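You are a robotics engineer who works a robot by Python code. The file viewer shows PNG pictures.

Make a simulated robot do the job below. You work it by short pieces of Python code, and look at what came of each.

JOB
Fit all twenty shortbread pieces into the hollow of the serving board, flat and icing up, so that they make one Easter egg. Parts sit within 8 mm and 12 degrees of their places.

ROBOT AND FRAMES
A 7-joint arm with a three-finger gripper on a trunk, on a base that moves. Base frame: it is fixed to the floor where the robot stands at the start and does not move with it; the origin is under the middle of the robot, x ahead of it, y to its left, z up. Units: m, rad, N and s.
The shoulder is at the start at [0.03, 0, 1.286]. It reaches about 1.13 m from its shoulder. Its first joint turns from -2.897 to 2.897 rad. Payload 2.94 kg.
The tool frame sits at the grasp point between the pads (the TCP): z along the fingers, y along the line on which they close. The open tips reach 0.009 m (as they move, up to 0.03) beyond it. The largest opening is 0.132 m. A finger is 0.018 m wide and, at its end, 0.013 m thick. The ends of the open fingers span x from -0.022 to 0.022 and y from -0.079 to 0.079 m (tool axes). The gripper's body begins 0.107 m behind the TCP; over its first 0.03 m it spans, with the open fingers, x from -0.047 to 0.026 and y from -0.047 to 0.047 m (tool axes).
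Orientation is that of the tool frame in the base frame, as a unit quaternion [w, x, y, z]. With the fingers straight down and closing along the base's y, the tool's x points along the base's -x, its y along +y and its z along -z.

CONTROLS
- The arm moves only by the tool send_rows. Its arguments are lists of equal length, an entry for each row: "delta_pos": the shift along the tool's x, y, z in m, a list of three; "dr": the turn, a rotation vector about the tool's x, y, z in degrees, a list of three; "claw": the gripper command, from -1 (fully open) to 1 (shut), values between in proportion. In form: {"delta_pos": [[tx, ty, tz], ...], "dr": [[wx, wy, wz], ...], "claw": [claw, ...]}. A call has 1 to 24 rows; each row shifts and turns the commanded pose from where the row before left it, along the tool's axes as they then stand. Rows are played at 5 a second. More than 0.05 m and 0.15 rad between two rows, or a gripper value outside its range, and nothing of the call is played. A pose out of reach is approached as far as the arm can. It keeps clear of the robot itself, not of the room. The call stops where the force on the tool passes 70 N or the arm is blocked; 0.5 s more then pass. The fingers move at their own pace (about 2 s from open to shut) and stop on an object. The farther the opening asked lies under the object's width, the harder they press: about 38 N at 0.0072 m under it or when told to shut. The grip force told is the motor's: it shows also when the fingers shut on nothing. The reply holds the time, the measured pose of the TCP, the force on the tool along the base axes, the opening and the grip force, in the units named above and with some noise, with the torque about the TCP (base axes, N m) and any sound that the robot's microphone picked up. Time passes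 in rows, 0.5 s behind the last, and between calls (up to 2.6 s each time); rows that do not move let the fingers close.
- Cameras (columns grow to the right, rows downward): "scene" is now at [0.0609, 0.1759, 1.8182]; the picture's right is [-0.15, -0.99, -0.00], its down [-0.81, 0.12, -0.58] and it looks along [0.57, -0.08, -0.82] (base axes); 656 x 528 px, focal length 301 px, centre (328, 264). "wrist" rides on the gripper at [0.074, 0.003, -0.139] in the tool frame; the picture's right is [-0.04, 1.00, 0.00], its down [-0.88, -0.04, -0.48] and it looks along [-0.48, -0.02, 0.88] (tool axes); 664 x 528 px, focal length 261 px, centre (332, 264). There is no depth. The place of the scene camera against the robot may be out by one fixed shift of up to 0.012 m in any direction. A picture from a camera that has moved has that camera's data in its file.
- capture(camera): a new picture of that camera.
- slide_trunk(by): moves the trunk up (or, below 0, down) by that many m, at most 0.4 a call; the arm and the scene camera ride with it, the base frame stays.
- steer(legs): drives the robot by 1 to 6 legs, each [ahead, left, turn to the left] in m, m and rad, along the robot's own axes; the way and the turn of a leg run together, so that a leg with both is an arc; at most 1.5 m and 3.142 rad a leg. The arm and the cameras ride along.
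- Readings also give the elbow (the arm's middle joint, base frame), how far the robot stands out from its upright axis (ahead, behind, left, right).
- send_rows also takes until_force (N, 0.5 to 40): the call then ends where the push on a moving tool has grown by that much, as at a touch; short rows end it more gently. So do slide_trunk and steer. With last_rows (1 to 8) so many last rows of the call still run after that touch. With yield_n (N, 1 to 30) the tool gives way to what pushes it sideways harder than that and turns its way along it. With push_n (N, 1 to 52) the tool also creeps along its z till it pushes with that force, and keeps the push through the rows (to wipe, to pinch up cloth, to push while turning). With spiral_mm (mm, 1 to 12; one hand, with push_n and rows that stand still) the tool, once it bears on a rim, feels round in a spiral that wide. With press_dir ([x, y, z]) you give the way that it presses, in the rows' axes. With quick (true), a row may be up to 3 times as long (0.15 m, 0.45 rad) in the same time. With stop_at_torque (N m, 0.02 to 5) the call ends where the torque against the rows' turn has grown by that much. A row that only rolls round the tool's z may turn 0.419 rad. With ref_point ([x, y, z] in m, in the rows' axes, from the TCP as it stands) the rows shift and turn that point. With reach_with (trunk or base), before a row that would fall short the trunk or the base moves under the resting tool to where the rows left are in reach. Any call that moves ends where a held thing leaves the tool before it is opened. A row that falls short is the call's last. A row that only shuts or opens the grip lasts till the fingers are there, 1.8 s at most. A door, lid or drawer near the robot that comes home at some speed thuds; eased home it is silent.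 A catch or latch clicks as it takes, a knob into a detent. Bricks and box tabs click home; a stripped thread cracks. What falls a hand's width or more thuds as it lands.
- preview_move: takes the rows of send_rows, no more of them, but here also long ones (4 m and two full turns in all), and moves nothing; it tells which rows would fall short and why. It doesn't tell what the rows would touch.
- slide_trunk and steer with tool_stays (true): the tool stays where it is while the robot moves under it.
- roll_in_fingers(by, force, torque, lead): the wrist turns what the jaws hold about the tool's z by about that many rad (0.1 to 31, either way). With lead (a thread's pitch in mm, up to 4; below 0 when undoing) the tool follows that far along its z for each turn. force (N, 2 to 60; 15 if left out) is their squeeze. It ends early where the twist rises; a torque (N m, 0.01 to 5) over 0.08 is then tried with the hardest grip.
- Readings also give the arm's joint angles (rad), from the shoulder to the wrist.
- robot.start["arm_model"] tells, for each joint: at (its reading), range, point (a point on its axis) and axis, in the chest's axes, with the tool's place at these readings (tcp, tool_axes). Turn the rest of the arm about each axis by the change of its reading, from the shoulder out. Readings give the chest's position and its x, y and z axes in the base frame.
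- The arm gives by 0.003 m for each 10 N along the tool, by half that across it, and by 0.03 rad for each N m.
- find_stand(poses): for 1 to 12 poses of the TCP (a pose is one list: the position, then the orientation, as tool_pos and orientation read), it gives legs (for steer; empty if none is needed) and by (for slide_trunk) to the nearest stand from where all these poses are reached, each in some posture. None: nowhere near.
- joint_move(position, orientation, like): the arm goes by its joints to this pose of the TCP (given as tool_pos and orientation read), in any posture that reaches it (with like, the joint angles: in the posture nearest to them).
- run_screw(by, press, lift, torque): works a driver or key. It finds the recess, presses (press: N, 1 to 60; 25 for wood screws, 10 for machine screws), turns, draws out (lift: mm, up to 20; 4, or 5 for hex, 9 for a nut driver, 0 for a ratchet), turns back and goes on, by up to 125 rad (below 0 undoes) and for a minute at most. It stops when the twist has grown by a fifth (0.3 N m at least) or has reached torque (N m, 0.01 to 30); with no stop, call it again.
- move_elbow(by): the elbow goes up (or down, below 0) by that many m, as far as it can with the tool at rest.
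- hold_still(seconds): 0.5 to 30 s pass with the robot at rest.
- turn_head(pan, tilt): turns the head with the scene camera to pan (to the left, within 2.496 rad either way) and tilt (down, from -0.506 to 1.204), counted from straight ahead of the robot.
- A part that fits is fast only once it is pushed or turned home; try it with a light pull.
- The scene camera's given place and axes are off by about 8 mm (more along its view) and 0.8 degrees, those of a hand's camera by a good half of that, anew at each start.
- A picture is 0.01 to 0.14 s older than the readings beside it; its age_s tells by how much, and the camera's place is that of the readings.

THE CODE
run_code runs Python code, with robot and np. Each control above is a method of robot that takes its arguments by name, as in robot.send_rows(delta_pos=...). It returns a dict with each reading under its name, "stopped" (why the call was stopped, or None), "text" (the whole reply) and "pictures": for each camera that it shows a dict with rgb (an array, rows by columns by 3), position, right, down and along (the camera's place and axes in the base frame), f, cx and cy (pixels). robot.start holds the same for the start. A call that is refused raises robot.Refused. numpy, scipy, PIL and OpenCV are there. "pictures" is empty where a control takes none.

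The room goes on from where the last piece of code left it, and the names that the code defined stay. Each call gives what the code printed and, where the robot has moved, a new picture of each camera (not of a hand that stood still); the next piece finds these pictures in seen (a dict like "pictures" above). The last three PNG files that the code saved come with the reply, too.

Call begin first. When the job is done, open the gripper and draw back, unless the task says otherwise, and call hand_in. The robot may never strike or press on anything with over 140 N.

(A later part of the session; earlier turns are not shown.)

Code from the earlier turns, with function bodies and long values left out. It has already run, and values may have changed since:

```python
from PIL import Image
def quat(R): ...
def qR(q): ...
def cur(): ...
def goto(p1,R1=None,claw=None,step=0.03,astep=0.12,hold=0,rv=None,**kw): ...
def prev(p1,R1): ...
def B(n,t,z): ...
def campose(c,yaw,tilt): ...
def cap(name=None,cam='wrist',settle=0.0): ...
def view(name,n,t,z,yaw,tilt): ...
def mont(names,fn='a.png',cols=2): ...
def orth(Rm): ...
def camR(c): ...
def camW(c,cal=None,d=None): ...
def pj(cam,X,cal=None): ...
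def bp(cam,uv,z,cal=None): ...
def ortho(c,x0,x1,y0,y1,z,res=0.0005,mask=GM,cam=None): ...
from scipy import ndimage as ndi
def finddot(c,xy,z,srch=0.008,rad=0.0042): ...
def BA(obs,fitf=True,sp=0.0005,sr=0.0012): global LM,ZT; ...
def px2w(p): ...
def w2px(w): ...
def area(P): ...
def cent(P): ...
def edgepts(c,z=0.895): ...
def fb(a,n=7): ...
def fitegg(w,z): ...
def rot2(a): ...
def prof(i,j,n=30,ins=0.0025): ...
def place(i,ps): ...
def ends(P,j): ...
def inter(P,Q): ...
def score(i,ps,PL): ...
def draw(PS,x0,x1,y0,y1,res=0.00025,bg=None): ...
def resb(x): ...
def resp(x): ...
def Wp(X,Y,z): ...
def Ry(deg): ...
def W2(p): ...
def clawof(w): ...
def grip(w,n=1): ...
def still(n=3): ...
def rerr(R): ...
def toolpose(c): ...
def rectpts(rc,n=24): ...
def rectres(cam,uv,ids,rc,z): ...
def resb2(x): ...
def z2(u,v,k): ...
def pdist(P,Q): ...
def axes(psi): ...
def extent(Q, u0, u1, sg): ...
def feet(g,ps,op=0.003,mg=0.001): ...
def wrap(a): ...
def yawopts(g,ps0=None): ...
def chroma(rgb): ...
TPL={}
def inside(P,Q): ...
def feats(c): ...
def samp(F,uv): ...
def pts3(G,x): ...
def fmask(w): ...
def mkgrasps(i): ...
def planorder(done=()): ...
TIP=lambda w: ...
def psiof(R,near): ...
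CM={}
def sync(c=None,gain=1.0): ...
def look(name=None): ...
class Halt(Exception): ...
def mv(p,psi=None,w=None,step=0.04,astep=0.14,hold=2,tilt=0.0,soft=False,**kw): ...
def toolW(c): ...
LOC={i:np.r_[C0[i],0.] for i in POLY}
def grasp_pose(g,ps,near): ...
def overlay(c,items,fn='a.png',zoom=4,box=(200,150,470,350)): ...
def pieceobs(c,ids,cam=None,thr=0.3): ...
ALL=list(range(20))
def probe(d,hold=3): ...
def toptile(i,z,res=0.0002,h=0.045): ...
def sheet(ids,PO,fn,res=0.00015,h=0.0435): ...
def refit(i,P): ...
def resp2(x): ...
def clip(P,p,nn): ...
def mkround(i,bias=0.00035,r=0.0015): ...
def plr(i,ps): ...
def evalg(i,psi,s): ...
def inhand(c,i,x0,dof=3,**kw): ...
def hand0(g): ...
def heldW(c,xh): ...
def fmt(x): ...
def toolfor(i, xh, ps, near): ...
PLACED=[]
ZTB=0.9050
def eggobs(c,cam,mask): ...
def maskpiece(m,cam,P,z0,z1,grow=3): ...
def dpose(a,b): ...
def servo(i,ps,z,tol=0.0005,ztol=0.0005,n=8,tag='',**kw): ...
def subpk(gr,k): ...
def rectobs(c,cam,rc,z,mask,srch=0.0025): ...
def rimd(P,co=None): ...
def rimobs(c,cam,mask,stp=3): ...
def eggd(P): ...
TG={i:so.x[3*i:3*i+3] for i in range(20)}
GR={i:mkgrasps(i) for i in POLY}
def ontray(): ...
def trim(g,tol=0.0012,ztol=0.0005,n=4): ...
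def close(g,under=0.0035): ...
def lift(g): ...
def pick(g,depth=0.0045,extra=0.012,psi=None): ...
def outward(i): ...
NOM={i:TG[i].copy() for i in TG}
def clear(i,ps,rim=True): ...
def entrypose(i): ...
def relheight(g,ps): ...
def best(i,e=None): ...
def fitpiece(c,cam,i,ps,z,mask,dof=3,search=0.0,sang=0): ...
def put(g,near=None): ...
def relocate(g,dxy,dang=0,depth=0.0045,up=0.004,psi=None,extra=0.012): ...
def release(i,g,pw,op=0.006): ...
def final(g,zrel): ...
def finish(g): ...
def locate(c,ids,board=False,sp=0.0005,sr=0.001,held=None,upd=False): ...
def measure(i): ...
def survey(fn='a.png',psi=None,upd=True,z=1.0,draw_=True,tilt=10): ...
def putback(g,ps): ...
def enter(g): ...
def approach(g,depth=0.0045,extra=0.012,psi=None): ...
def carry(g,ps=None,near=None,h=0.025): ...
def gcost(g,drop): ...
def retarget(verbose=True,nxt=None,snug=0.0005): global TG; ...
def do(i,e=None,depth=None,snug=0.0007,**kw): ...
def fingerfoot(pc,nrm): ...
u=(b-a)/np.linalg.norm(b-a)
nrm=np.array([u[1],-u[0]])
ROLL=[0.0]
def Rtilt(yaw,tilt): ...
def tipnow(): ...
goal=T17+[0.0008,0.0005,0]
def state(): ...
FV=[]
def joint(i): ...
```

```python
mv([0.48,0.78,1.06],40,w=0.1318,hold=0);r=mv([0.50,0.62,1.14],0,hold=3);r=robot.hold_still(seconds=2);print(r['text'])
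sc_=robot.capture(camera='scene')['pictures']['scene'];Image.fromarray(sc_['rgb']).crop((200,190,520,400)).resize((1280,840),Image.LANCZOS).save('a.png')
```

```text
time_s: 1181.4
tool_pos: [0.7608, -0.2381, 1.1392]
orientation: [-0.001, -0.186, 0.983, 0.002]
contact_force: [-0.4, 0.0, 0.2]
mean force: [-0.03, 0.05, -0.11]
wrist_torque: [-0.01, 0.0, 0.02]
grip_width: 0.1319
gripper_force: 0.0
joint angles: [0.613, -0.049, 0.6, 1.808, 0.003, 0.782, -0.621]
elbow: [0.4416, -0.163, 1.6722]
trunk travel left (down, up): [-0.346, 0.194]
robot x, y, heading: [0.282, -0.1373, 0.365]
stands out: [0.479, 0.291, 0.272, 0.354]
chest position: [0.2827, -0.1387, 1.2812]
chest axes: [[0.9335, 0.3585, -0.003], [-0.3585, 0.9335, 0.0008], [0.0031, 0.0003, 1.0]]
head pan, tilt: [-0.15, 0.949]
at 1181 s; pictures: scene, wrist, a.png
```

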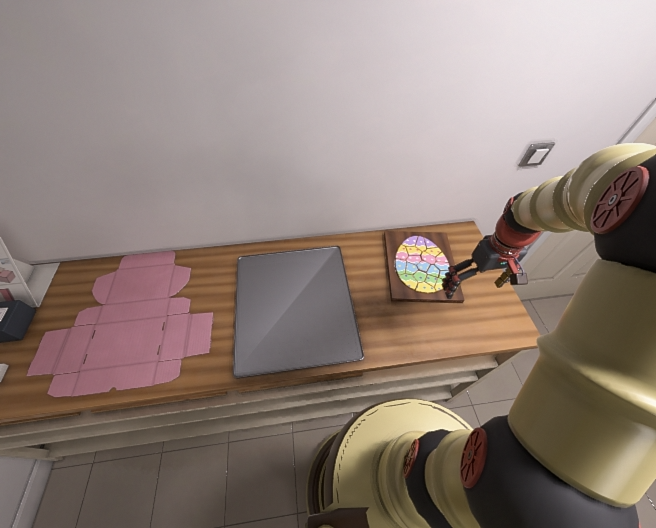

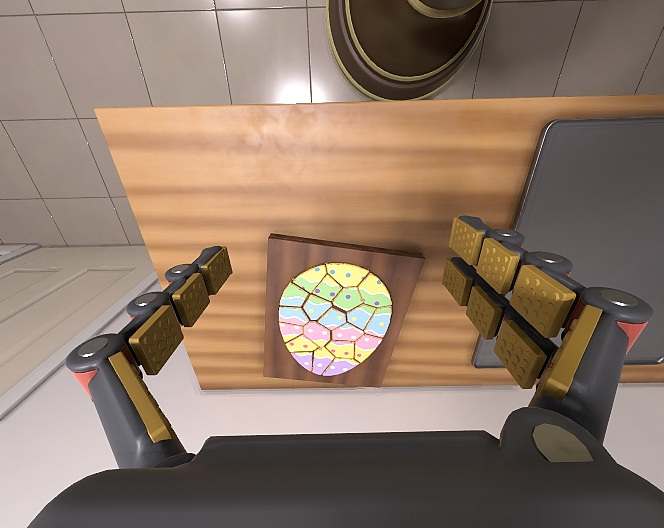

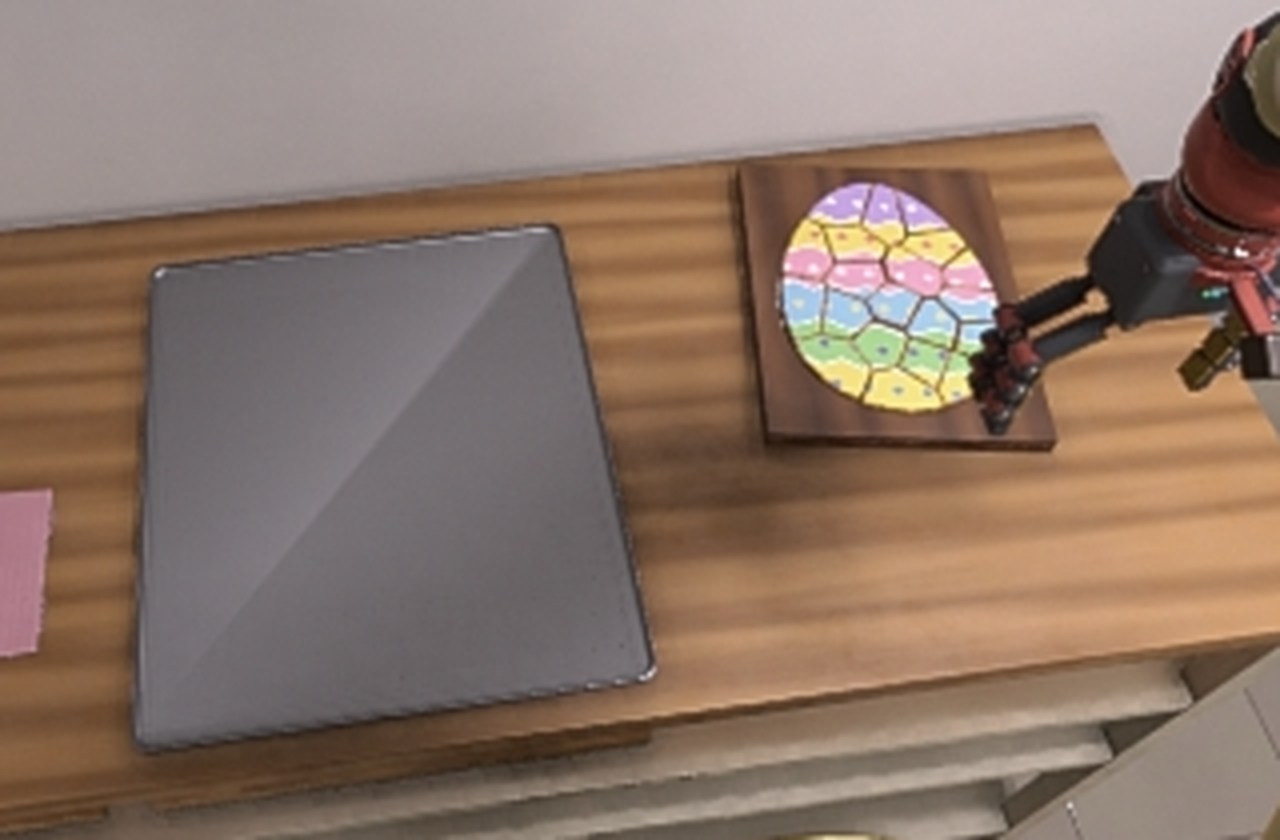

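Request:
hand_in()

```text
Handed in.
```

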